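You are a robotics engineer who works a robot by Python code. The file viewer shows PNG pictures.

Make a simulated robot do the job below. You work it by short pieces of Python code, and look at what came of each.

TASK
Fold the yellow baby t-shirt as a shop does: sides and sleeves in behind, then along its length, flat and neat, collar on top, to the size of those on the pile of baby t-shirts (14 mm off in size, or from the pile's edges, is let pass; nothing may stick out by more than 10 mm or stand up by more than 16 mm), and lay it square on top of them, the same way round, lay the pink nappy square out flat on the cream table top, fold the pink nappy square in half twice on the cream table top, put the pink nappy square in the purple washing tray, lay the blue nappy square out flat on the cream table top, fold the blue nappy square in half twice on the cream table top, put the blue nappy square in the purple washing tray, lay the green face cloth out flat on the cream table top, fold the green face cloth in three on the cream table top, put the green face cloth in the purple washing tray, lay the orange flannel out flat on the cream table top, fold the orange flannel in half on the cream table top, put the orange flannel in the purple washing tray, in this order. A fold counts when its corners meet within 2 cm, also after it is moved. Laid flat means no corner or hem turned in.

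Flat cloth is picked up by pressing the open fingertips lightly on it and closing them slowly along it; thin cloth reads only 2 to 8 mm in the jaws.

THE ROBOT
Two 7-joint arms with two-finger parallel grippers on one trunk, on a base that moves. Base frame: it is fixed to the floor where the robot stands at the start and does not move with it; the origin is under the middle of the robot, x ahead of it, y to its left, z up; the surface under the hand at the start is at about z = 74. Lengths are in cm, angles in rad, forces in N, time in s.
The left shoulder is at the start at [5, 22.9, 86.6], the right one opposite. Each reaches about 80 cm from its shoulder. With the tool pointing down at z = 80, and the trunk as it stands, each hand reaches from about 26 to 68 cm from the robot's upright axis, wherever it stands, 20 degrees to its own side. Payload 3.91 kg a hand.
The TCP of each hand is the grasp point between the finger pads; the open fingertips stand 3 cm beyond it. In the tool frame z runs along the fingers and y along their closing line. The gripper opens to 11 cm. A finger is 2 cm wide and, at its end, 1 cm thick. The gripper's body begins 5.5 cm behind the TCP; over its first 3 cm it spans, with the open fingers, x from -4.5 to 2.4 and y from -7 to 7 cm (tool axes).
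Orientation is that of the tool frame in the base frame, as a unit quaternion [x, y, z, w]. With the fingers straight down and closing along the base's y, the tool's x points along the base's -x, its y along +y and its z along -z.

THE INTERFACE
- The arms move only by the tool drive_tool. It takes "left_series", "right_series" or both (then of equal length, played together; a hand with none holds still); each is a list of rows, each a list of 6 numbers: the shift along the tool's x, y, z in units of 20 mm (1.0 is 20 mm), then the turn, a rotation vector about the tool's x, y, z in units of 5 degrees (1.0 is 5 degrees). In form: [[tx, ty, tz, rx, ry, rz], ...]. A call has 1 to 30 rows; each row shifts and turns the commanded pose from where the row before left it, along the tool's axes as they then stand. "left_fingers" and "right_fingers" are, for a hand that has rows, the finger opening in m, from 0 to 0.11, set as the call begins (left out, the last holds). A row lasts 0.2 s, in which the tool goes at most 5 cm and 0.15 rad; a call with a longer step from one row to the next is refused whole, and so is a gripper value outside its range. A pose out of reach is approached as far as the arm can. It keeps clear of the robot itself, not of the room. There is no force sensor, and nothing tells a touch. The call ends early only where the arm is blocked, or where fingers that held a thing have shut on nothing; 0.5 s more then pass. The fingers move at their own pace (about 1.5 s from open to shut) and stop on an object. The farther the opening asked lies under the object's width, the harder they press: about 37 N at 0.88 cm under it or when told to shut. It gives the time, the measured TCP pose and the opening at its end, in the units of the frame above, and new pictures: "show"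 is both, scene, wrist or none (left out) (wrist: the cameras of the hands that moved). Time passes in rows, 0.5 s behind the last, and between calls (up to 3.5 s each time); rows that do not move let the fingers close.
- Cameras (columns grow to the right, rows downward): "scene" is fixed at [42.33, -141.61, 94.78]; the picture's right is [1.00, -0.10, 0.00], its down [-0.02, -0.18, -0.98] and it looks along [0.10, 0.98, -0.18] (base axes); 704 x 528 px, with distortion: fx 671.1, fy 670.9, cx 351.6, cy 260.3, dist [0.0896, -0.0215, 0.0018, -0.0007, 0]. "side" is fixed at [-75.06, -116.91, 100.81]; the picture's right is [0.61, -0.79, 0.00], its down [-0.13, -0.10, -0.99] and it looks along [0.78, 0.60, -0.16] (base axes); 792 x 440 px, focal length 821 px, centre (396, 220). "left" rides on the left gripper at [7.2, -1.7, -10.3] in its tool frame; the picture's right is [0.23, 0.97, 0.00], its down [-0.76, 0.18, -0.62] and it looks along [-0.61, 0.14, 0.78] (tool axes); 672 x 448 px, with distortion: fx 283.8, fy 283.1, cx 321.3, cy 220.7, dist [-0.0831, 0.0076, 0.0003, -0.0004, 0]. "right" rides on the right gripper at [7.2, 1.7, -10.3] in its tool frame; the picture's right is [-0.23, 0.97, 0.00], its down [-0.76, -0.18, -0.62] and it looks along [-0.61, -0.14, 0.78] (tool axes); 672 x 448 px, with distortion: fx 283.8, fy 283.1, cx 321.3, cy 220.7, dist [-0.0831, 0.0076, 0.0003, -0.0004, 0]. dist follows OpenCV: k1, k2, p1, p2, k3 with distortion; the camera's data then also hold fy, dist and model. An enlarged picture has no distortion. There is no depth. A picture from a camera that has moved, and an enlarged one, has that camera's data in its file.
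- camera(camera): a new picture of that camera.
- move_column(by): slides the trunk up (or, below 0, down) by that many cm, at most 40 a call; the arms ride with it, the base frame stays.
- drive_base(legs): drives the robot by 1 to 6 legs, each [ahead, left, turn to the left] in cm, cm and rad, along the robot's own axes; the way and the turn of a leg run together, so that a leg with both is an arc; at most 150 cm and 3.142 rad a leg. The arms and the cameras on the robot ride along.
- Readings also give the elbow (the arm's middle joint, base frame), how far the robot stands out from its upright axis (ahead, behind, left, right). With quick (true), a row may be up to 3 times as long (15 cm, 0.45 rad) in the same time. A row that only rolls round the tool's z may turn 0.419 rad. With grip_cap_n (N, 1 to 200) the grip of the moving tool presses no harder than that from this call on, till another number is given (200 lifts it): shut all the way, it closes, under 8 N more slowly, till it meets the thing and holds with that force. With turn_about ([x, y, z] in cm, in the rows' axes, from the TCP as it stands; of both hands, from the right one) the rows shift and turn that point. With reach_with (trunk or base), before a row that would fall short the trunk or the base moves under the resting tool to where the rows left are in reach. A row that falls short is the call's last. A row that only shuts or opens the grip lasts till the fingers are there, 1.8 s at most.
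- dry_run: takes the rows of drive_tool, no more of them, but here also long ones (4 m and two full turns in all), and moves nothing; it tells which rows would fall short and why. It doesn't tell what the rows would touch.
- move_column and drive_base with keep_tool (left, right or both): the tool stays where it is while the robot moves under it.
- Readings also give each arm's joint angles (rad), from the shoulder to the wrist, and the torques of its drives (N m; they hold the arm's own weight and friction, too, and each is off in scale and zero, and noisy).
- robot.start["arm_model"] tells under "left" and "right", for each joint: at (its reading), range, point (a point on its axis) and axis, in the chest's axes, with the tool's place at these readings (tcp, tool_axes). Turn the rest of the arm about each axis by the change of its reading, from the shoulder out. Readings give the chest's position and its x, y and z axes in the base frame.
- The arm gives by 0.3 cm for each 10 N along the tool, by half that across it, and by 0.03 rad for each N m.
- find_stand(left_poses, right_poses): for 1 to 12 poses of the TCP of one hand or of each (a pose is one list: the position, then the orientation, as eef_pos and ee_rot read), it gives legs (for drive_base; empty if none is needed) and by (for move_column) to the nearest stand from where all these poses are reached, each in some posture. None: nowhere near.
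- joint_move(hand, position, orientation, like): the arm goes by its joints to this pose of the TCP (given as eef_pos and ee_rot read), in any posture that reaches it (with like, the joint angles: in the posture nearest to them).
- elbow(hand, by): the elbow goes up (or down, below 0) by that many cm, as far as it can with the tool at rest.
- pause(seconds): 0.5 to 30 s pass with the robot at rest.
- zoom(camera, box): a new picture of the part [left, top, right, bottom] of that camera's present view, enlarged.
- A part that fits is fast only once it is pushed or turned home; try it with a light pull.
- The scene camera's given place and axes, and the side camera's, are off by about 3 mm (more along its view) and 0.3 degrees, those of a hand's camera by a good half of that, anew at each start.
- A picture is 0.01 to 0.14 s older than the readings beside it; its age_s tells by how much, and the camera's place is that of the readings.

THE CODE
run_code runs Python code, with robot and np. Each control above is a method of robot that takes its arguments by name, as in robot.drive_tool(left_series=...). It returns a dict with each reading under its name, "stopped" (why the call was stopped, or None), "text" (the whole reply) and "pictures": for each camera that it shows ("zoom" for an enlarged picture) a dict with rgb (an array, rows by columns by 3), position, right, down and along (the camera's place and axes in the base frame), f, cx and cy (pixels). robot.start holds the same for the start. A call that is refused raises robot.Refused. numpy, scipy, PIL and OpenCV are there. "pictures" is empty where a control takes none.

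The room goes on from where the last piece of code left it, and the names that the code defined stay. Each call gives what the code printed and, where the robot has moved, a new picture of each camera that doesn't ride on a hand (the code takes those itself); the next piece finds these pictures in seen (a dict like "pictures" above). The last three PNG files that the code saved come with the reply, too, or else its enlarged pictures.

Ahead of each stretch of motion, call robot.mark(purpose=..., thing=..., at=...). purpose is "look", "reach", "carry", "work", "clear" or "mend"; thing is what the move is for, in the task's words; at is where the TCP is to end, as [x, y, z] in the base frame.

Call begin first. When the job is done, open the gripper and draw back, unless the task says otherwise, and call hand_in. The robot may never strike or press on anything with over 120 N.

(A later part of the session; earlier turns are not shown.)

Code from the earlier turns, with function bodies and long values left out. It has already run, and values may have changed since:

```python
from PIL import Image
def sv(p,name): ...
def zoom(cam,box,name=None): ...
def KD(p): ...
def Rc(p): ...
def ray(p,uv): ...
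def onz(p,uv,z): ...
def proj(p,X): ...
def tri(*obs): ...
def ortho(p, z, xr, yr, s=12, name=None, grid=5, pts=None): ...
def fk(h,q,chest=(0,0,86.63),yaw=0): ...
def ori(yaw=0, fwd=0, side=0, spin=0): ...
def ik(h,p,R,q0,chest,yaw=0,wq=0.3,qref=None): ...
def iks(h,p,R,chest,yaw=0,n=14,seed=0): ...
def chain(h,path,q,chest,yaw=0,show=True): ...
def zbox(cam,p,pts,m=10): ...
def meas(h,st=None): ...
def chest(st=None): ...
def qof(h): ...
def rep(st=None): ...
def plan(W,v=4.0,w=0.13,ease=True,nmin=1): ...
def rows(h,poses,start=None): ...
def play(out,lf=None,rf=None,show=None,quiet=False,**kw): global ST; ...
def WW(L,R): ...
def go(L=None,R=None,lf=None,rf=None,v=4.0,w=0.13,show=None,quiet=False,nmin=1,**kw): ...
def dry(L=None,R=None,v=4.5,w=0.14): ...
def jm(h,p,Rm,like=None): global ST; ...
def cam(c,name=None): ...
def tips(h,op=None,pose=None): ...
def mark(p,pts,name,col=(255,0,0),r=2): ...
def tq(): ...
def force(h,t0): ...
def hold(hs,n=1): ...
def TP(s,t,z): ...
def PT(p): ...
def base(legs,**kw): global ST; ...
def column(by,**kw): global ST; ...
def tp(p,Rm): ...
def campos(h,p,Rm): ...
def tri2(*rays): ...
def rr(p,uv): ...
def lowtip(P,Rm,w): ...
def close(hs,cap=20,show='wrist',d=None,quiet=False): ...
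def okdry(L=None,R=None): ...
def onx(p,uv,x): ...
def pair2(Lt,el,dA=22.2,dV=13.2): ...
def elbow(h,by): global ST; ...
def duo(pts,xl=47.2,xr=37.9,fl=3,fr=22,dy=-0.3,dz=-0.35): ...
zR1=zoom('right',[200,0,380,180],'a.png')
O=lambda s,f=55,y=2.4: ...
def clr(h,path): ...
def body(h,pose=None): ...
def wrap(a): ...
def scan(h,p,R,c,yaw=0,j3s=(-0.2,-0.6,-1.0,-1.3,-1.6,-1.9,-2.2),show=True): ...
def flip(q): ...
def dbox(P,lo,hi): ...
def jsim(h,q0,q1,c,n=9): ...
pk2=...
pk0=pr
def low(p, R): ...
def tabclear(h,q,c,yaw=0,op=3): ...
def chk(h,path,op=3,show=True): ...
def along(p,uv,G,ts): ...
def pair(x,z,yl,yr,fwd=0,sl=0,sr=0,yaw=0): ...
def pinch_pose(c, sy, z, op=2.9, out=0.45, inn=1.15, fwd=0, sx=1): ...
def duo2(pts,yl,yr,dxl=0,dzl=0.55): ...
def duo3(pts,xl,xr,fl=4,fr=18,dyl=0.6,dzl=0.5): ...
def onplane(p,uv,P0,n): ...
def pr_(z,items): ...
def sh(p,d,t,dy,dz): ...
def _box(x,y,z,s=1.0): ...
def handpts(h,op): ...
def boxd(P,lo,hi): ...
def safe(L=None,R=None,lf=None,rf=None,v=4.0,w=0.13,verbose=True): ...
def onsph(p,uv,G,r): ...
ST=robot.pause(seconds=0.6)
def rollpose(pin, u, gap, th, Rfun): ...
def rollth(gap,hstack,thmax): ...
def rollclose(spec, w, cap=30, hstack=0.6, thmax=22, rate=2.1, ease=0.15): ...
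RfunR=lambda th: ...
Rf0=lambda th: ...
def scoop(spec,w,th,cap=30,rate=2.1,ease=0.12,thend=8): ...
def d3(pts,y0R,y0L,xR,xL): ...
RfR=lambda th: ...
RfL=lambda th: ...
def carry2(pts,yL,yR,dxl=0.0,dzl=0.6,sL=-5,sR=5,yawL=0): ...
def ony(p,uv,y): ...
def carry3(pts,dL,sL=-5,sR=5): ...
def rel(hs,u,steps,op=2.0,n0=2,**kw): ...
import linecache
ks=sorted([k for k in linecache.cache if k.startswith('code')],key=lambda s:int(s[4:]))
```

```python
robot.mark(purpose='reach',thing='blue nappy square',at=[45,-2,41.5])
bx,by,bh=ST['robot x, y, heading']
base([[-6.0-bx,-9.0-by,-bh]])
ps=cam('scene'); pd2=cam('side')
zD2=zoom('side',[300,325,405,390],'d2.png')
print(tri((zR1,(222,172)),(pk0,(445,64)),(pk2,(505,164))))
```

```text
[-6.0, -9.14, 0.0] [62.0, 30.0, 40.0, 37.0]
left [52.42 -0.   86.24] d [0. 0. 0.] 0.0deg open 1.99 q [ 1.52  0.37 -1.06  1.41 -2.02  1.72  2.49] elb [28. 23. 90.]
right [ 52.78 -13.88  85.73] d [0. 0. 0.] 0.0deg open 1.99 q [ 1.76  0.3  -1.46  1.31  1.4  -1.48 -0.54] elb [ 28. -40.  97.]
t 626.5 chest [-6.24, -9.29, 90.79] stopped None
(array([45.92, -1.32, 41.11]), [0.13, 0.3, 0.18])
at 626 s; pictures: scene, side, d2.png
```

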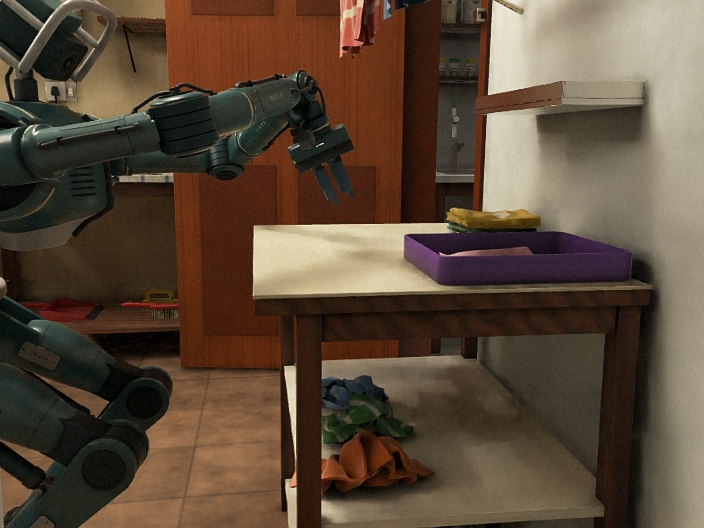

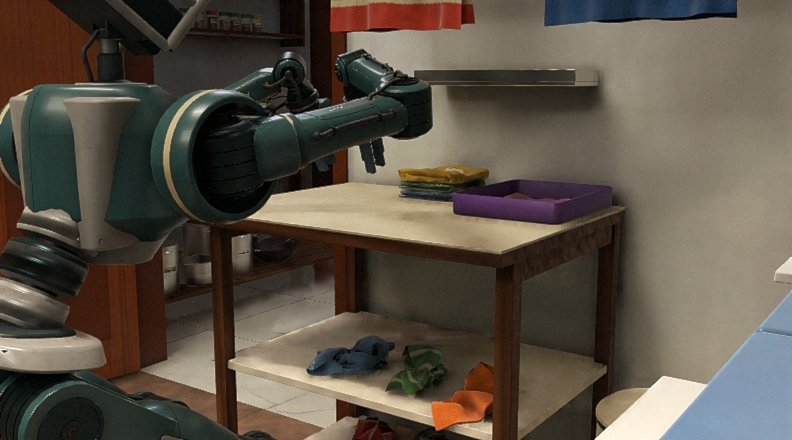

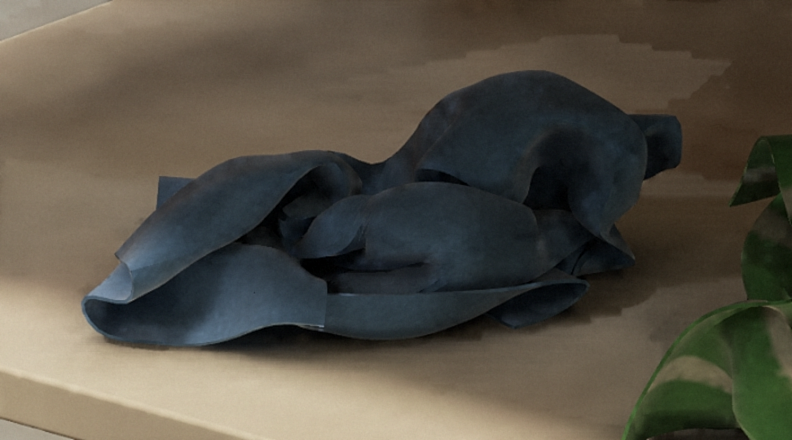

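```python
zDb=zD2
print('flap',tri((zDb,(326,330)),(pk2,(440+697/4,40+372/4))), tri((zDb,(326,280)),(pk2,(440+680/4,40+305/4))))
print('loop',tri((zDb,(83,300)),(pk2,(440+255/4,40+497/4))), 'peak',tri((zDb,(115,255)),(pk2,(440+412/4,40+484/4))))
wR=[tp((41,-15,83),ori(yaw=2,fwd=24,side=3,spin=112)),tp((29.5,-15,78),ori(yaw=5,fwd=26,spin=140)),tp((29,-13,66),ori(yaw=10,fwd=38,spin=168)),tp((37,-10,52),ori(yaw=12,fwd=50,spin=180))]
wL=[tp((44,6,84),ori(fwd=22,side=-12,spin=225)),tp((35,11,84),ori(fwd=14,side=-24,spin=180)),tp((28,14,83),ori(fwd=6,side=-35,spin=135)),tp((24,16,79),ori(fwd=0,side=-46,spin=92))]
print(chk('right',wR,3.4)); print(chk('left',wL,4)); print(okdry(wL,wR)); print(safe(wL,wR))
```

```text
flap (array([49.34, -7.99, 41.07]), [0.43, 0.43]) (array([50.05, -7.21, 42.18]), [0.24, 0.24])
loop (array([45.68, -0.92, 41.31]), [0.16, 0.16]) peak (array([45.28, -2.71, 43.29]), [0.18, 0.18])
[ 1.99  0.5  -1.65  1.89  1.56 -1.44 -0.58] elb [ 24. -45. 102.] wr [ 32. -16. 103.] [7.8, 11.2, 35.0, 29.5, 43.6]
[ 2.08  0.48 -1.74  2.33  1.5  -1.39 -0.67] elb [ 24. -45. 104.] wr [ 20. -16.  98.] [7.0, 12.4, 34.3, 30.1, 41.4]
[ 1.73  0.31 -2.02  2.43  0.75 -1.49 -0.84] elb [ 29. -40.  95.] wr [ 16. -15.  83.] [7.7, 11.2, 31.8, 23.3, 30.3]
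[ 1.09  0.36 -1.96  1.94  0.02 -1.37 -1.34] elb [ 25. -42.  76.] wr [ 21. -14.  66.] [5.0, 6.3, 26.7, 14.1, 14.0]
5.0
[ 1.75  0.82 -1.36  1.87 -1.6   1.5   1.9 ] elb [21. 35. 95.] wr [ 36.  10. 104.] [8.7, 11.7, 16.1, 49.9, 44.3]
[ 1.76  1.2  -1.34  2.1  -1.26  1.4   1.01] elb [12. 42. 94.] wr [ 30.  20. 104.] [8.7, 12.6, 13.8, 54.8, 44.8]
[ 1.71  1.49 -1.34  2.19 -0.97  1.36  0.  ] elb [ 3. 44. 92.] wr [ 26.  27. 101.] [9.5, 14.6, 14.9, 59.2, 44.7]
[ 1.61  1.7  -1.48  2.2  -0.79  1.29 -1.09] elb [-3. 45. 91.] wr [24. 32. 94.] [9.2, 14.7, 14.7, 61.8, 42.3]
8.7
True
hand-hand [ 6.5  6.9  7.4  8.   8.5  9.1  9.8 10.9 12.2 13.6 15.1 16.6 18.1 19.2
 19.9 20.6 20.8 21.3 22.  22.5 23.  23.7 24.7 25.8 26.3] {}
(np.float64(6.484059719832508), np.float64(7.589847580757009))
at 626 s; pictures: scene, side
```

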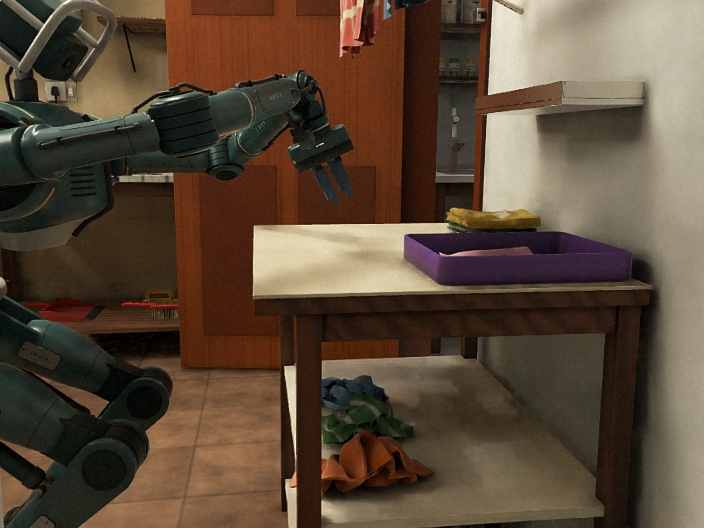

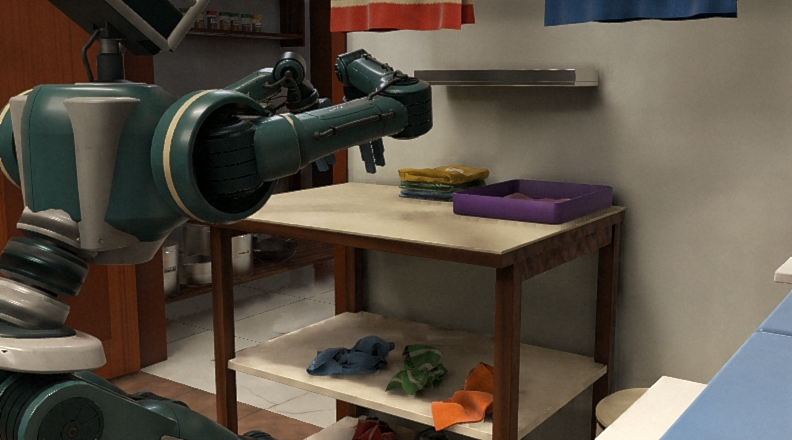

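```python
wR=[tp((41,-15,83),ori(yaw=2,fwd=24,side=3,spin=112)),tp((31,-15,78),ori(yaw=5,fwd=26,spin=140)),tp((31,-13,66),ori(yaw=10,fwd=38,spin=168)),tp((39,-10,50.5),ori(yaw=12,fwd=54,spin=180))]
c_=chk('right',wR,3.4)
if c_>3 and okdry(wL,wR):
    go(wL,wR,lf=4.5,rf=3.4,v=4.2,w=0.14)
    pb1=cam('right','r.png')
    zb1=zoom('right',zbox('right',pb1,np.array([[43,4,40],[43,-16,40],[64,4,46],[64,-16,46]]),0),'b.png')
```

```text
[ 1.99  0.5  -1.65  1.89  1.56 -1.44 -0.58] elb [ 24. -45. 102.] wr [ 32. -16. 103.] [7.8, 11.2, 35.0, 29.5, 43.6]
[ 2.06  0.49 -1.75  2.29  1.48 -1.39 -0.72] elb [ 24. -45. 104.] wr [ 21. -16.  98.] [6.1, 11.3, 33.8, 29.5, 40.9]
[ 1.7   0.36 -1.99  2.38  0.74 -1.47 -0.94] elb [ 28. -42.  94.] wr [ 18. -15.  83.] [6.1, 9.2, 31.0, 22.4, 29.4]
[ 1.02  0.36 -1.94  1.84 -0.11 -1.31 -1.33] elb [ 24. -42.  75.] wr [ 22. -14.  63.] [5.6, 5.5, 26.3, 14.7, 11.8]
left [23.96 18.31 81.08] d [-0.04  0.15 -0.  ] 0.2deg open 4.51 q [ 0.84  1.76 -0.79  2.2  -0.69  1.21 -1.2 ] elb [-3. 44. 95.]
right [ 36.67 -10.4   52.22] d [ 0.04  0.1  -0.04] 0.3deg open 3.39 q [ 1.26  0.23 -2.23  1.83  0.02 -1.32 -1.05] elb [ 27. -38.  80.]
t 631.6 chest [-6.26, -9.25, 90.76] stopped None
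at 632 s; pictures: scene, side, r.png, b.png
```

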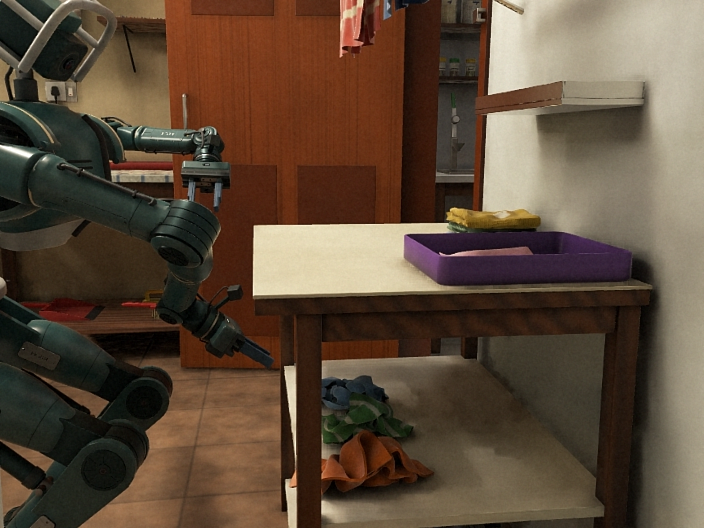

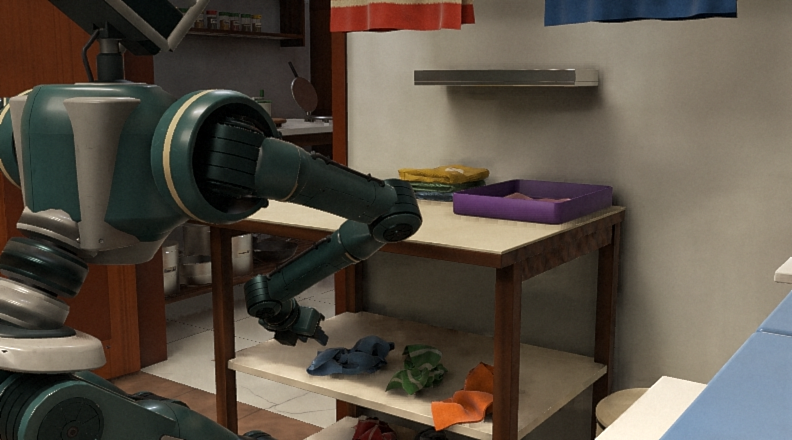

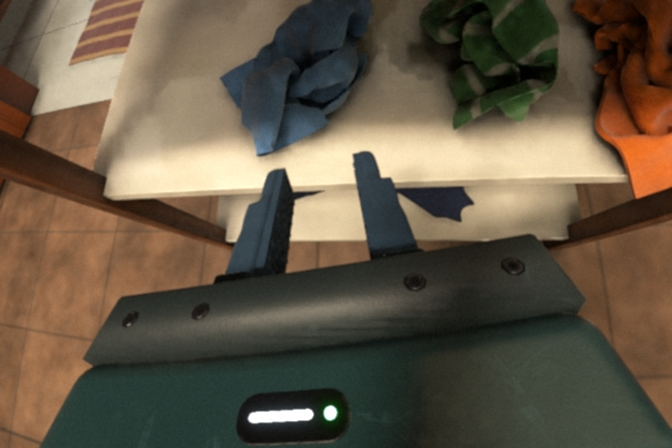

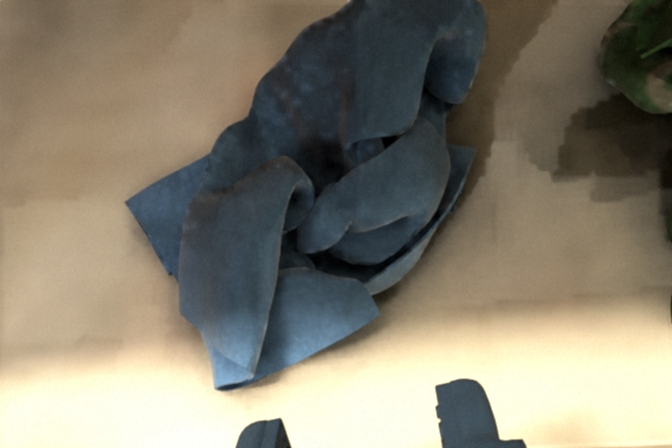

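```python
def br(p,name,g=0.6):
    a=p['rgb'].astype(float)/255; Image.fromarray((a**g*255).astype(np.uint8)).save(name)
print('left corner',tri((zb1,(125,203)),(zDb,(158,177)),(zR1,(305,212))),tri((zb1,(125,203)),(zDb,(158,177)),(zR1,(343,244))))
print('flap',tri((zb1,(380,313)),(zDb,(326,330)),(pk2,(440+697/4,40+372/4))), tri((zb1,(363,281)),(zDb,(326,280))))
zb2=zoom('right',[240,70,360,160]); br(zb2,'a.png')
zb3=zoom('side',[303,345,357,380]); br(zb3,'d.png')
zb4=zoom('scene',[318,370,390,415]); br(zb4,'s.png')
```

```text
left corner (array([51.57,  2.25, 43.26]), [1.07, 0.6, 1.24]) (array([55.29,  4.92, 41.31]), [0.45, 0.17, 0.3])
flap (array([49.1, -8.1, 41. ]), [0.41, 0.27, 0.64]) (array([49.21, -7.72, 42.33]), [0.01, 0.01])
at 632 s; pictures: a.png, d.png, s.png
```

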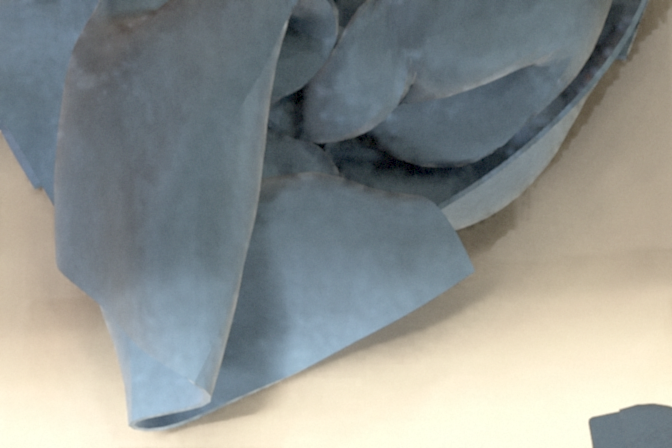

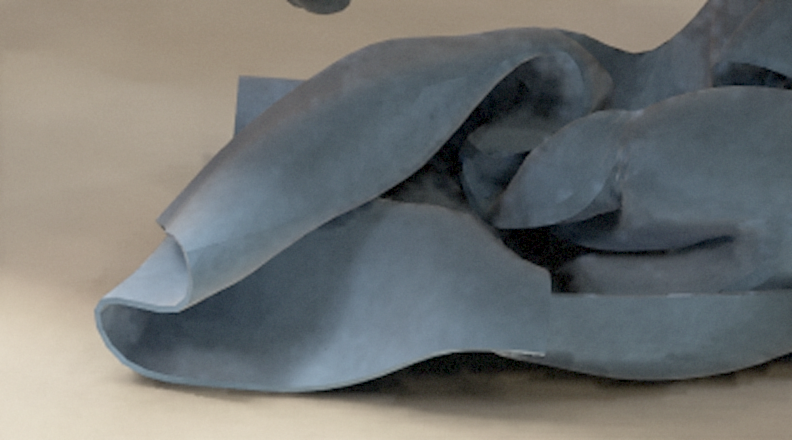

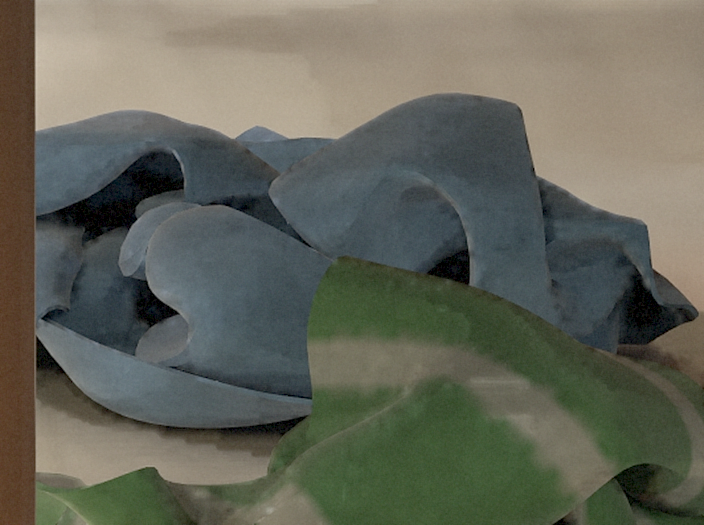

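```python
def line3(p1,a1,b1,p2,a2,b2):
    n1=np.cross(ray(p1,a1)[0],ray(p1,b1)[0]); n2=np.cross(ray(p2,a2)[0],ray(p2,b2)[0]); d=np.cross(n1,n2); return (d/np.linalg.norm(d)).round(2)
print(tri((zb1,(125,203)),(zb3,(238,76)),(zR1,(343,244))), tri((zb1,(125,203)),(zb3,(238,76))), tri((zb1,(125,203)),(zR1,(343,244))), tri((zb1,(125,203)),(pk2,(440+35/4,40+50/4))))
print('hemA',line3(zb1,(125,203),(208,156),zb3,(238,76),(305,78)),line3(zb1,(125,203),(208,156),zR1,(343,244),(305,315)))
print('hemB',line3(zb1,(125,203),(170,274),zb3,(238,76),(233,137)),line3(zb1,(125,203),(170,274),zR1,(343,244),(300,218)))
zb5=zoom('right',[205,50,295,130]); br(zb5,'a.png')
c,y=chest()
for dz,dx in [(0,0),(-5,0),(-8,0),(-5,3),(-8,3)]:
  for yaw,fwd,spin in [(15,48,165),(25,50,155),(30,46,180)]:
    path=[low((46,-2,47),ori(yaw=yaw,fwd=fwd+3,spin=spin)),low((55.3,4,38.7),ori(yaw=yaw,fwd=fwd,spin=spin))]
    cc=c+[dx,0,dz]; q=qof('right')
    for p,R in path: q,e,a,pts=ik('right',p,R,q,cc,y)
    print(dz,dx,yaw,fwd,spin,q.round(2),'err %.1f %.1f'%(e,a),'elb',pts[3].round(0),'wr',pts[5].round(0),tabclear('right',q,cc,y,3.4)[0])
```

```text
(array([55.28,  4.9 , 41.33]), [0.45, 0.17, 0.3]) (array([54.19,  3.86, 42.02]), [0.04, 0.04]) (array([57.38,  6.35, 38.72]), [0.01, 0.01]) (array([54.81,  4.19, 41.71]), [0.21, 0.21])
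hemA [ 0.49 -0.87  0.02] [-0.58  0.81  0.08]
hemB [0.37 0.21 0.9 ] [-0.74 -0.52 -0.42]
0 0 15 48 165 [ 0.85 -0.38 -1.57  0.27  0.06 -0.44 -1.53] err 2.8 1.0 elb [ 20. -19.  72.] wr [38. -2. 56.] [5.8, 5.1, 13.1, 29.1, 1.3]
0 0 25 50 155 [ 0.85 -0.38 -1.58  0.19  0.09 -0.23 -1.5 ] err 2.0 0.3 elb [ 20. -19.  72.] wr [39. -4. 55.] [6.0, 5.2, 13.8, 29.0, 0.6]
0 0 30 46 180 [ 0.88 -0.38 -1.62  0.18  0.66 -0.22 -2.5 ] err 2.2 0.4 elb [ 20. -19.  73.] wr [41. -5. 56.] [4.7, 3.7, 13.8, 28.6, 1.5]
-5 0 15 48 165 [ 0.92 -0.38 -1.58  0.34  0.2  -0.53 -1.63] err 0.3 0.1 elb [ 21. -19.  69.] wr [40. -1. 54.] [6.8, 5.5, 12.0, 28.2, 0.0]
-5 0 25 50 155 [ 0.93 -0.28 -1.61  0.46  0.24 -0.41 -1.57] err 0.0 0.0 elb [ 22. -22.  68.] wr [41. -3. 54.] [6.9, 5.6, 13.0, 25.3, 0.0]
-5 0 30 46 180 [ 0.98 -0.3  -1.71  0.4   0.67 -0.36 -2.36] err 0.0 0.0 elb [ 23. -21.  69.] wr [42. -4. 55.] [5.3, 4.0, 13.2, 25.4, 0.3]
-8 0 15 48 165 [ 0.98 -0.28 -1.6   0.58  0.25 -0.67 -1.62] err 0.0 0.0 elb [ 23. -22.  66.] wr [40. -0. 54.] [7.3, 5.7, 11.8, 24.9, 0.0]
-8 0 25 50 155 [ 0.99 -0.18 -1.63  0.69  0.28 -0.54 -1.56] err 0.0 0.0 elb [ 24. -25.  66.] wr [41. -3. 54.] [7.4, 5.9, 13.0, 22.1, 0.0]
-8 0 30 46 180 [ 1.05 -0.19 -1.72  0.64  0.6  -0.48 -2.23] err 0.0 0.0 elb [ 25. -24.  68.] wr [42. -4. 55.] [5.7, 4.2, 13.2, 21.8, 0.3]
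-5 3 15 48 165 [ 0.9  -0.25 -1.61  0.64  0.12 -0.7  -1.52] err 0.0 0.0 elb [ 25. -23.  67.] wr [40. -0. 54.] [6.2, 5.2, 11.8, 23.2, 0.0]
-5 3 25 50 155 [ 0.91 -0.16 -1.64  0.74  0.13 -0.57 -1.44] err 0.0 0.0 elb [ 26. -25.  67.] wr [41. -3. 54.] [6.1, 5.3, 13.0, 20.4, 0.0]
-5 3 30 46 180 [ 0.97 -0.16 -1.71  0.72  0.4  -0.51 -2.08] err 0.0 0.0 elb [ 27. -25.  68.] wr [42. -4. 55.] [4.3, 3.5, 13.2, 19.9, 0.3]
-8 3 15 48 165 [ 0.96 -0.19 -1.62  0.82  0.18 -0.81 -1.54] err 0.0 0.0 elb [ 26. -24.  65.] wr [40. -0. 54.] [6.7, 5.5, 11.8, 20.7, 0.0]
-8 3 25 50 155 [ 0.97 -0.1  -1.65  0.9   0.19 -0.66 -1.45] err 0.0 0.0 elb [ 27. -27.  65.] wr [41. -3. 54.] [6.6, 5.5, 13.0, 18.2, 0.0]
-8 3 30 46 180 [ 1.04 -0.1  -1.73  0.87  0.44 -0.6  -2.06] err 0.0 0.0 elb [ 28. -27.  67.] wr [42. -4. 55.] [4.6, 3.6, 13.2, 17.7, 0.3]
at 632 s; pictures: a.png
```

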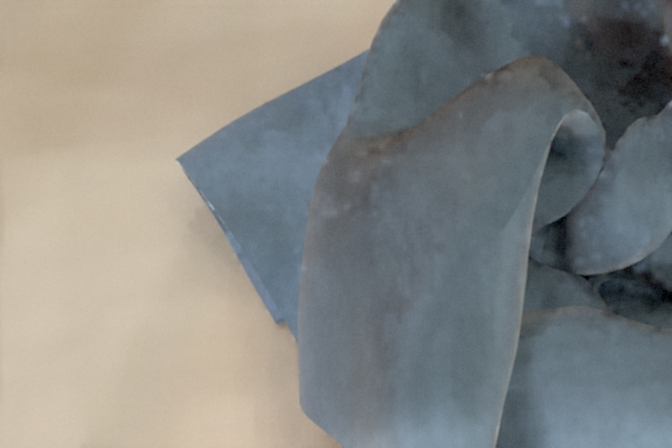

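```python
print(tri((zb1,(125,203)),(zb3,(238,76)),(zb4,(258,127))))
column(-8,keep_tool='right')
wR=[low((45,-3.5,48),ori(yaw=16,fwd=53,spin=174)),low((51.3,2.2,45.3),ori(yaw=20,fwd=50,spin=165))]
c_=chk('right',wR,3.4)
if c_>2 and okdry(R=wR):
    go(R=wR,v=3.0)
    pb2=cam('right','r.png'); zb6=zoom('right',[220,60,430,200]); br(zb6,'a.png')
    zb7=zoom('side',[290,325,370,380]); br(zb7,'d.png')
```

```text
(array([55.05,  4.55, 41.28]), [0.12, 0.37, 0.26])
left [23.99 18.27 73.18] d [0. 0. 0.] 0.0deg open 4.51 q [ 0.89  1.75 -0.83  2.2  -0.7   1.22 -1.19] elb [-3. 44. 86.]
right [ 36.69 -10.43  52.33] d [0. 0. 0.] 0.0deg open 3.39 q [ 1.43  0.28 -2.14  2.04  0.18 -1.4  -1.13] elb [ 28. -39.  78.]
t 633.5 chest [-6.26, -9.26, 82.87] stopped None
[ 1.19  0.21 -1.83  1.68  0.17 -1.19 -1.4 ] elb [ 27. -37.  71.] wr [29. -8. 62.] [5.6, 1.4, 19.1, 12.3, 9.4]
[ 1.08  0.02 -1.65  1.22  0.26 -0.93 -1.55] elb [ 26. -31.  68.] wr [36. -4. 60.] [4.5, 3.1, 14.0, 16.4, 6.4]
at 634 s; pictures: scene, side
```

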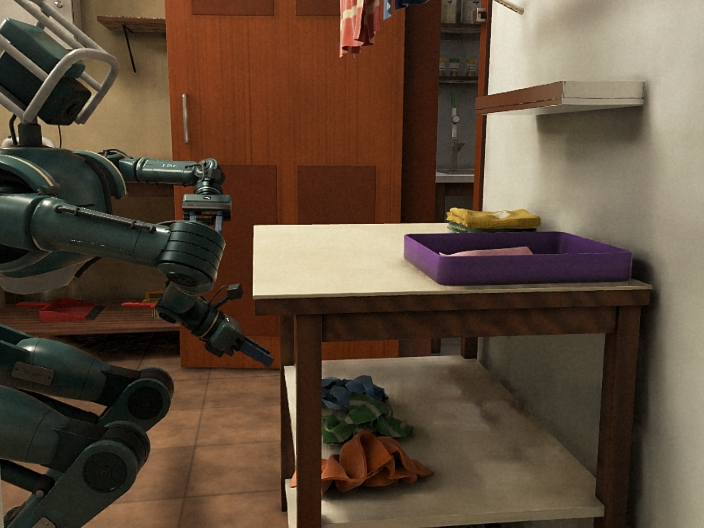

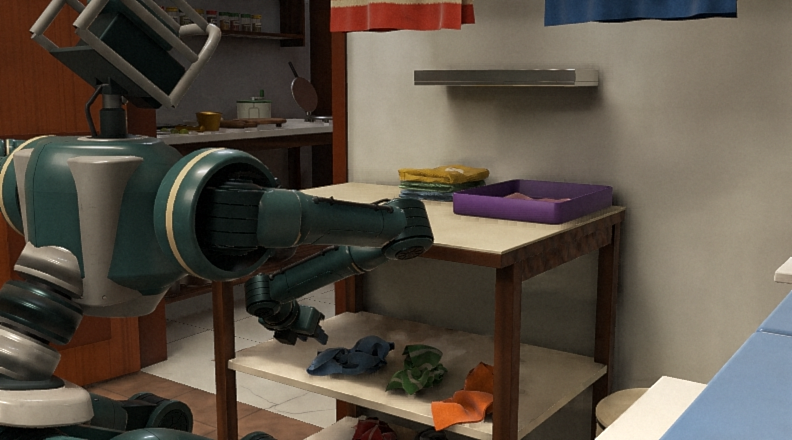

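```python
wR=[low((43.0,-2.5,46.2),ori(yaw=16,fwd=55,spin=174)),low((47,1,45.3),ori(yaw=18,fwd=53,spin=170)),low((51.3,3.0,44.6),ori(yaw=20,fwd=50,spin=165))]
c_=chk('right',wR,3.4)
if c_>2 and okdry(R=wR):
    go(R=wR,v=3.0)
    pb2=cam('right','r.png'); zb6=zoom('right',[220,60,430,200]); br(zb6,'a.png')
    zb7=zoom('side',[290,325,370,380]); br(zb7,'d.png')
```

```text
[ 1.12  0.18 -1.85  1.68  0.06 -1.23 -1.36] elb [ 26. -36.  69.] wr [26. -7. 60.] [7.2, 4.6, 18.4, 13.4, 7.6]
[ 1.03  0.09 -1.68  1.43  0.1  -1.08 -1.5 ] elb [ 25. -33.  67.] wr [31. -4. 59.] [7.5, 3.7, 15.0, 15.7, 6.5]
[ 1.02 -0.01 -1.58  1.17  0.21 -0.92 -1.61] elb [ 25. -30.  67.] wr [36. -3. 59.] [5.6, 3.6, 13.2, 17.7, 5.7]
left [23.99 18.27 73.08] d [ 0.   0.  -0.1] 0.1deg open 4.51 q [ 0.89  1.75 -0.83  2.2  -0.7   1.21 -1.19] elb [-3. 44. 86.]
right [49.76  2.19 47.24] d [-0.05  0.01 -0.03] 0.3deg open 3.39 q [ 1.27 -0.06 -1.98  1.18  0.4  -0.84 -1.28] elb [ 28. -28.  73.]
t 635.6 chest [-6.26, -9.26, 82.87] stopped None
at 636 s; pictures: scene, side, r.png, a.png, d.png
```

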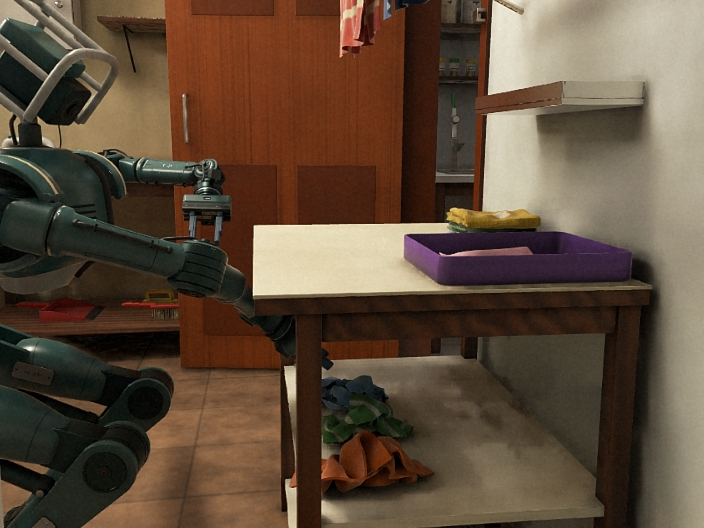

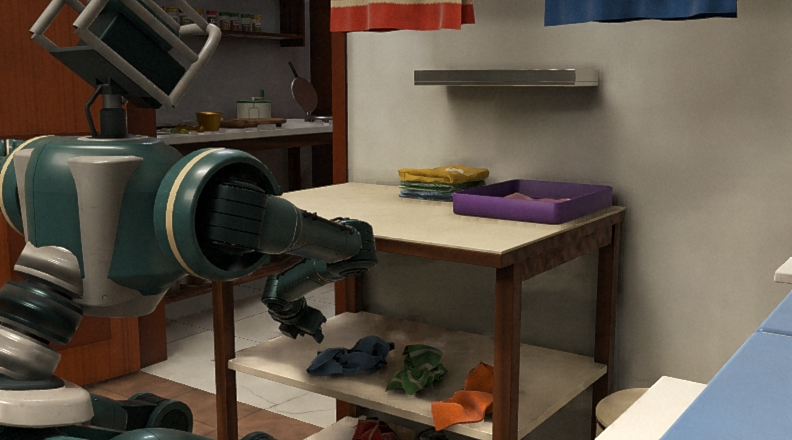

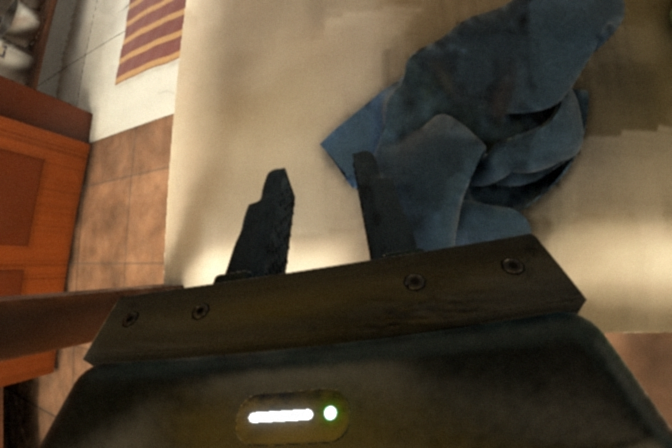

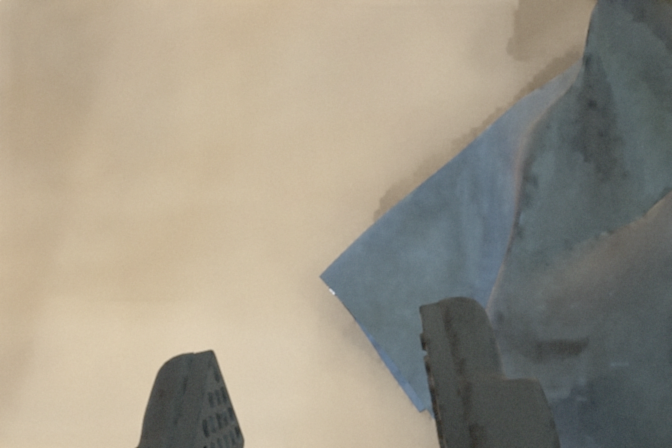

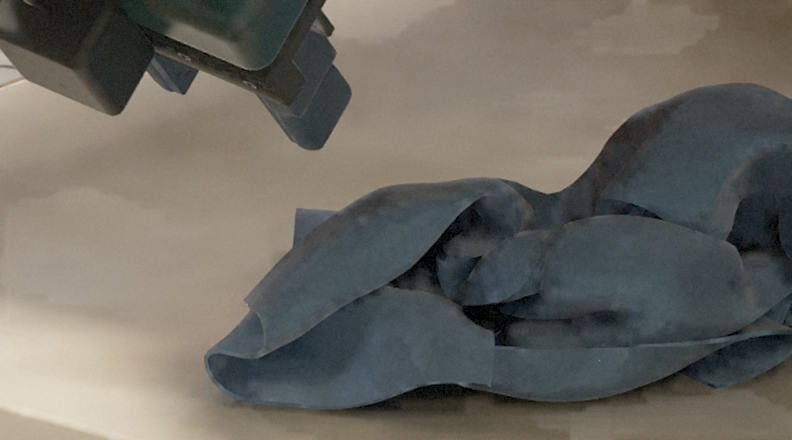

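```python
print('corner',tri((zb5,(177,159)),(zb6,(320,277))), tri((zb5,(177,159)),(zb6,(320,277)),(zb7,(296,208))))
print('hemB kink',tri((zb5,(278,322)),(zb6,(421,412))))
print('hemA',line3(zb5,(177,159),(365,52),zb6,(320,277),(520,103)),'hemB',line3(zb5,(177,159),(278,322),zb6,(320,277),(421,412)))
print('loop',tri((zb2,(133,425)),(zb7,(207,360))))
print(tips('right').round(1)); print(proj(zb7,tips('right')).round(0)); print(meas('right')[1].round(2))
for z in (39,40,41,42,43): print(z,onz(zb6,(320,277),z).round(1),onz(zb5,(177,159),z).round(1),onz(zb6,(500,270),z).round(1),onz(zb6,(520,170),z).round(1))
```

```text
corner (array([55.77,  4.98, 40.5 ]), [0.04, 0.04]) (array([55.11,  4.53, 41.5 ]), [0.27, 0.22, 0.22])
hemB kink (array([52.65,  2.86, 39.02]), [0.04, 0.04])
hemA [-0.65  0.74  0.15] hemB [0.8  0.56 0.19]
loop (array([45.02, -1.54, 41.39]), [0.11, 0.11])
[[50.9  4.7 44.9]
 [50.8  5.4 45.1]
 [52.3  4.6 46.4]
 [52.1  5.4 46.5]
 [51.5  1.4 44.2]
 [51.7  0.6 44.1]
 [52.9  1.3 45.7]
 [53.   0.6 45.5]]
[[194. 132.]
 [170. 122.]
 [228.  69.]
 [204.  59.]
 [296. 173.]
 [321. 182.]
 [331. 109.]
 [355. 119.]]
[[ 0.67  0.18  0.72]
 [-0.03 -0.96  0.27]
 [ 0.74 -0.2  -0.64]]
39 [56.5  5.6 39. ] [57.2  6.2 39. ] [56.   0.9 39. ] [58.5  0.4 39. ]
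40 [56.   5.1 40. ] [56.2  5.4 40. ] [55.6  0.7 40. ] [57.9  0.3 40. ]
41 [55.6  4.7 41. ] [55.3  4.6 41. ] [55.2  0.6 41. ] [57.4  0.1 41. ]
42 [55.1  4.3 42. ] [54.3  3.9 42. ] [54.7  0.4 42. ] [56.8 -0.  42. ]
43 [54.7  3.9 43. ] [53.3  3.1 43. ] [54.3  0.2 43. ] [56.3 -0.2 43. ]
at 636 s; pictures: none, as the robot has not moved
```

```python
def lowpin(pin,Rm,gap,u):
    # pose with the inner pad's lowest corner at pin; u = rough direction inner->outer
    a=Rm[:,1]*np.sign(Rm[:,1]@np.array(u)); return low(np.array(pin,float)+a*gap/2,Rm)
Rb=lambda s: ori(yaw=16,fwd=47,side=-s,spin=180)
pin=np.array([55.75,2.65,39.45])
wR=[lowpin(pin+[-1.2,0.4,3.0],Rb(7),3.4,(0,1,0)),lowpin(pin,Rb(10),3.4,(0,1,0))]
print(tips('right',3.4,wR[-1]).round(2))
c_=chk('right',wR,3.4)
if c_>2 and okdry(R=wR):
    robot.mark(purpose='reach',thing='blue nappy square',at=list(wR[-1][0]))
    go(R=wR,v=[1.5,1.0],w=0.1)
    pb3=cam('right','r.png'); zb8=zoom('right',[230,90,430,230]); br(zb8,'a.png')
    zb9=zoom('side',[290,325,370,380]); br(zb9,'d.png')
```

```text
[[54.83  5.87 38.86]
 [54.61  6.63 38.72]
 [56.07  6.49 40.3 ]
 [55.85  7.25 40.16]
 [55.75  2.65 39.45]
 [55.97  1.89 39.59]
 [56.99  3.27 40.89]
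 [57.21  2.51 41.03]]
[ 1.05 -0.28 -1.66  0.73  0.31 -0.88 -1.94] elb [ 24. -22.  68.] wr [39.  2. 58.] [5.2, 3.4, 10.0, 24.1, 3.5]
[ 0.97 -0.38 -1.57  0.46  0.2  -0.76 -2.02] elb [ 22. -19.  67.] wr [39.  2. 55.] [7.3, 5.6, 10.4, 27.8, 0.5]
right hand would fall short: row 5 (row 5: the arm would meet the robot's body; short by 0.9 cm and 0.017 rad; no clear posture reaches the last pose from here; it does with the base 10.0 cm ahead and 0.0 to the left; with reach_with the robot looks for a place from which the rows are in reach)
at 636 s; pictures: scene, side
```

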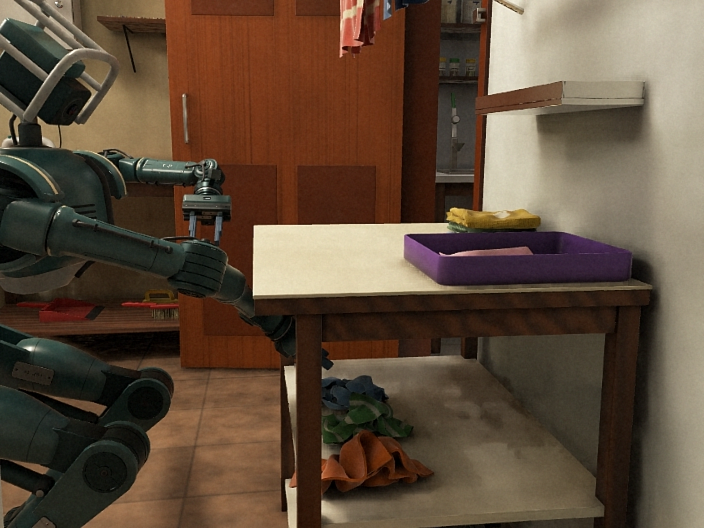

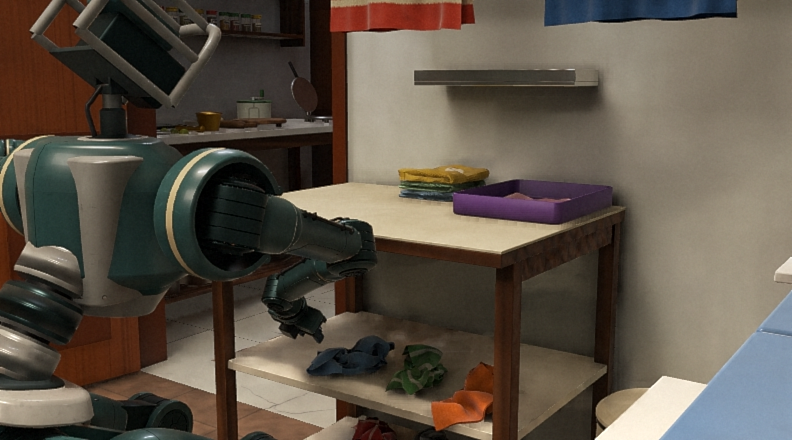

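```python
robot.mark(purpose='reach',thing='blue nappy square',at=list(wR[-1][0]))
base([[0.5,10,0]],keep_tool='right')
Rb=lambda s: ori(yaw=12,fwd=47,side=-s,spin=180)
pbx=cam('right'); zbx=zoom('right',[220,60,430,200]); br(zbx,'a.png')
print(onz(zb6,(320,277),40.6), proj(zbx,[55.75,4.95,40.55]))
```

```text
[-5.71, 0.86, -0.001] [59.0, 30.0, 60.0, 35.0]
left [24.46 28.23 73.11] d [0. 0. 0.] 0.0deg open 4.51 q [ 0.89  1.75 -0.83  2.2  -0.7   1.22 -1.18] elb [-3. 54. 86.]
right [49.77  2.19 47.21] d [0. 0. 0.] 0.0deg open 3.39 q [ 1.33  0.24 -2.03  1.48  0.29 -0.82 -1.2 ] elb [ 29. -28.  75.]
t 638.3 chest [-5.73, 0.67, 82.73] stopped None
[55.7471723   4.90320295 40.6       ] [318.61256078 277.53504734]
at 638 s; pictures: scene, side, a.png
```

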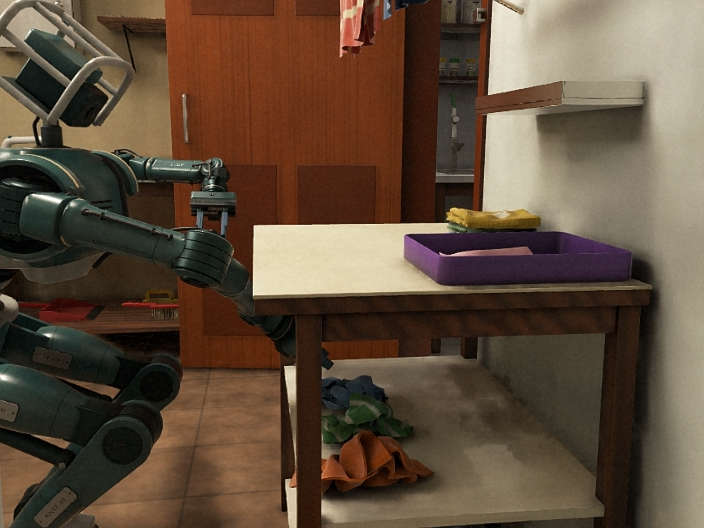

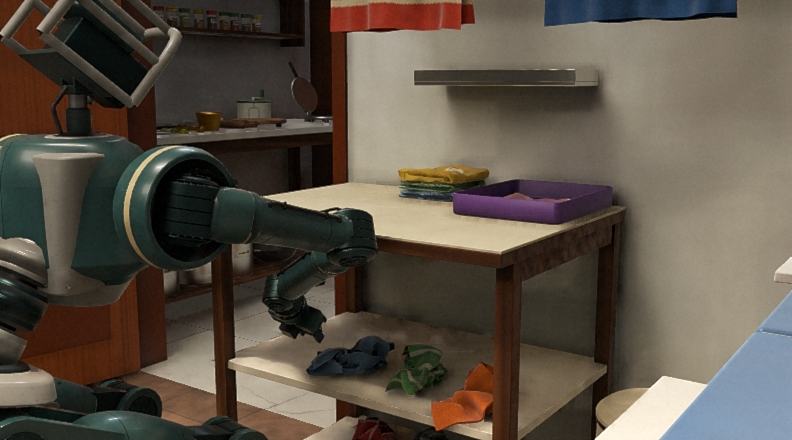

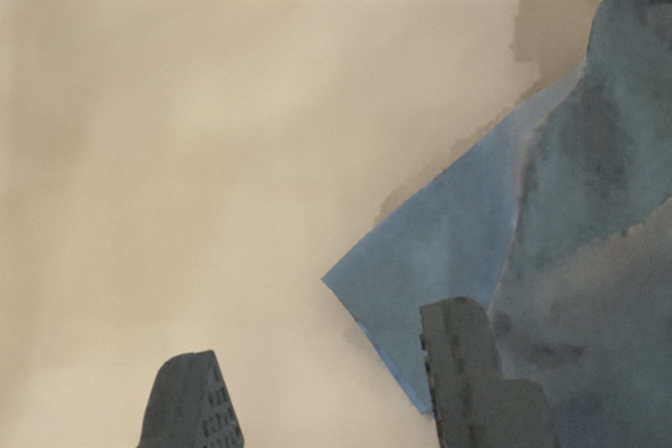

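```python
pin=np.array([55.6,2.65,39.45])
wR=[lowpin(pin+[-1.2,0.4,3.0],Rb(7),3.4,(0,1,0)),lowpin(pin,Rb(10),3.4,(0,1,0))]
c_=chk('right',wR,3.4)
if c_>2 and okdry(R=wR):
    go(R=wR,v=[1.5,1.0],w=0.1)
    pb3=cam('right','r.png'); zb8=zoom('right',[230,90,430,230]); br(zb8,'a.png')
    zb9=zoom('side',[290,325,370,380]); br(zb9,'d.png')
```

```text
[ 1.15  0.05 -1.81  1.17  0.34 -0.99 -1.73] elb [ 27. -22.  70.] wr [39.  3. 58.] [3.3, 2.8, 9.5, 22.1, 3.5]
[ 1.03 -0.01 -1.69  0.99  0.23 -0.95 -1.85] elb [ 26. -20.  66.] wr [40.  4. 55.] [6.2, 5.1, 9.5, 24.6, 0.3]
left [24.47 28.25 73.1 ] d [ 0.01  0.02 -0.01] 0.0deg open 4.51 q [ 0.89  1.75 -0.83  2.2  -0.7   1.22 -1.18] elb [-3. 54. 86.]
right [50.22  3.87 45.53] d [-3.45 -0.57  3.64] 12.0deg open 3.39 q [ 1.34  0.1  -2.08  1.35  0.4  -0.9  -1.32] elb [ 29. -24.  75.]
t 640.2 chest [-5.71, 0.68, 82.73] stopped stopped in row 4 (right hand): the arm was blocked; the commanded pose is now the measured one
clock: 640.2
left_eef_pos: [24.47, 28.25, 73.1]
left_ee_rot: [0.663, -0.639, 0.273, 0.28]
left_opening: 4.51
left_joint angles: [0.89, 1.747, -0.827, 2.197, -0.698, 1.215, -1.185]
left_joint torques: [5.44, 6.66, 7.14, -1.03, 1.02, -0.28, -0.1]
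left_elbow: [-2.9, 54.4, 86.31]
right_eef_pos: [50.22, 3.87, 45.53]
right_ee_rot: [0.911, 0.082, 0.401, -0.055]
right_opening: 3.39
right_joint angles: [1.339, 0.096, -2.084, 1.353, 0.398, -0.895, -1.325]
right_joint torques: [13.74, -0.11, 5.54, 0.22, -0.51, -0.08, -0.04]
right_elbow: [29.19, -23.51, 74.62]
right joints allow a turn about the tool's z of: [2.967, -2.094]
trunk travel left (down, up): [-4.7, 45.6]
robot x, y, heading: [-5.7, 0.86, -0.001]
stands out: [59.0, 30.0, 60.0, 31.0]
chest position: [-5.71, 0.68, 82.73]
chest axes: [[1.0, -0.0007, 0.0], [0.0007, 1.0, 0.0], [0.0, 0.0, 1.0]]
stopped in row 4 (right hand): the arm was blocked
Traceback (most recent call last):
  File "code301", line 5, in <module>
    go(R=wR,v=[1.5,1.0],w=0.1)
    ~~^^^^^^^^^^^^^^^^^^^^^^^^
  File "code11", line 66, in go
    play(plan(WW(L,R),v,w,nmin=nmin),lf,rf,show,quiet,**kw)
    ~~~~^^^^^^^^^^^^^^^^^^^^^^^^^^^^^^^^^^^^^^^^^^^^^^^^^^^
  File "code11", line 58, in play
    raise RuntimeError('stopped: %s %s'%(ST['stopped'],far))
RuntimeError: stopped: stopped in row 4 (right hand): the arm was blocked; the commanded pose is now the measured one ['right']
at 640 s; pictures: scene, side
```

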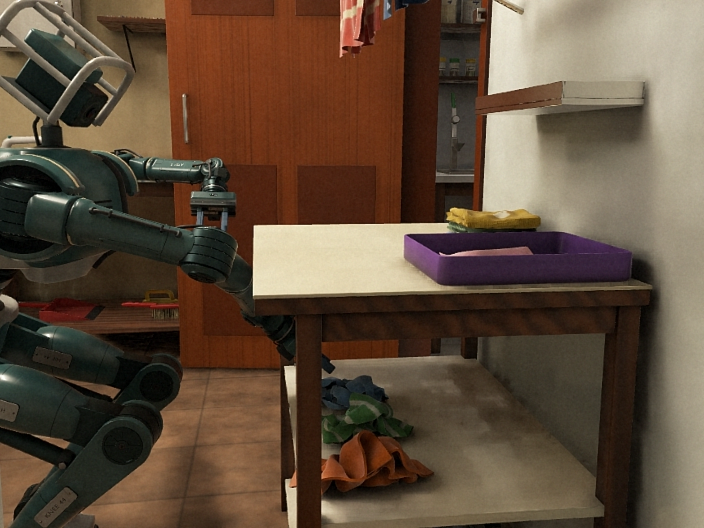

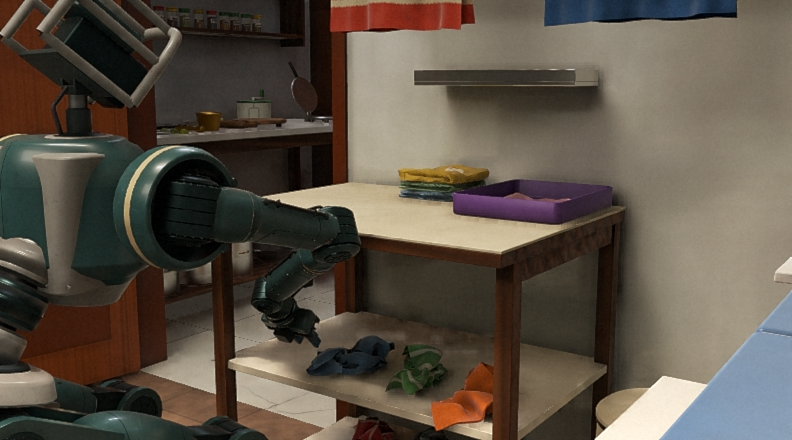

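```python
print(tabclear('right',qof('right'),*chest())[0])
robot.mark(purpose='mend',thing='blue nappy square',at=list(meas('right')[0]))
elbow('right',-12)
print(tabclear('right',qof('right'),*chest())[0])
ps2=cam('scene')
d=np.abs(ps2['rgb'].astype(int)-ps['rgb'].astype(int)).max(2)
Image.fromarray(np.clip(d*4,0,255).astype(np.uint8)).save('a.png')
pb3=cam('right','r.png')
```

```text
[1.0, 2.7, 10.9, 20.1, 4.4]
left [24.46 28.25 73.11] d [0.   0.02 0.  ] 0.0deg open 4.51 q [ 0.89  1.75 -0.83  2.2  -0.7   1.22 -1.18] elb [-3. 54. 86.]
right [50.18  3.87 45.58] d [-0.04  0.    0.05] 0.2deg open 3.39 q [ 0.87  0.18 -1.39  1.35  0.13 -1.03 -1.91] elb [ 23. -26.  63.]
t 641.8 chest [-5.73, 0.68, 82.68] stopped None
[7.5, 4.3, 10.9, 21.9, 4.3]
at 642 s; pictures: scene, side, a.png, r.png
```

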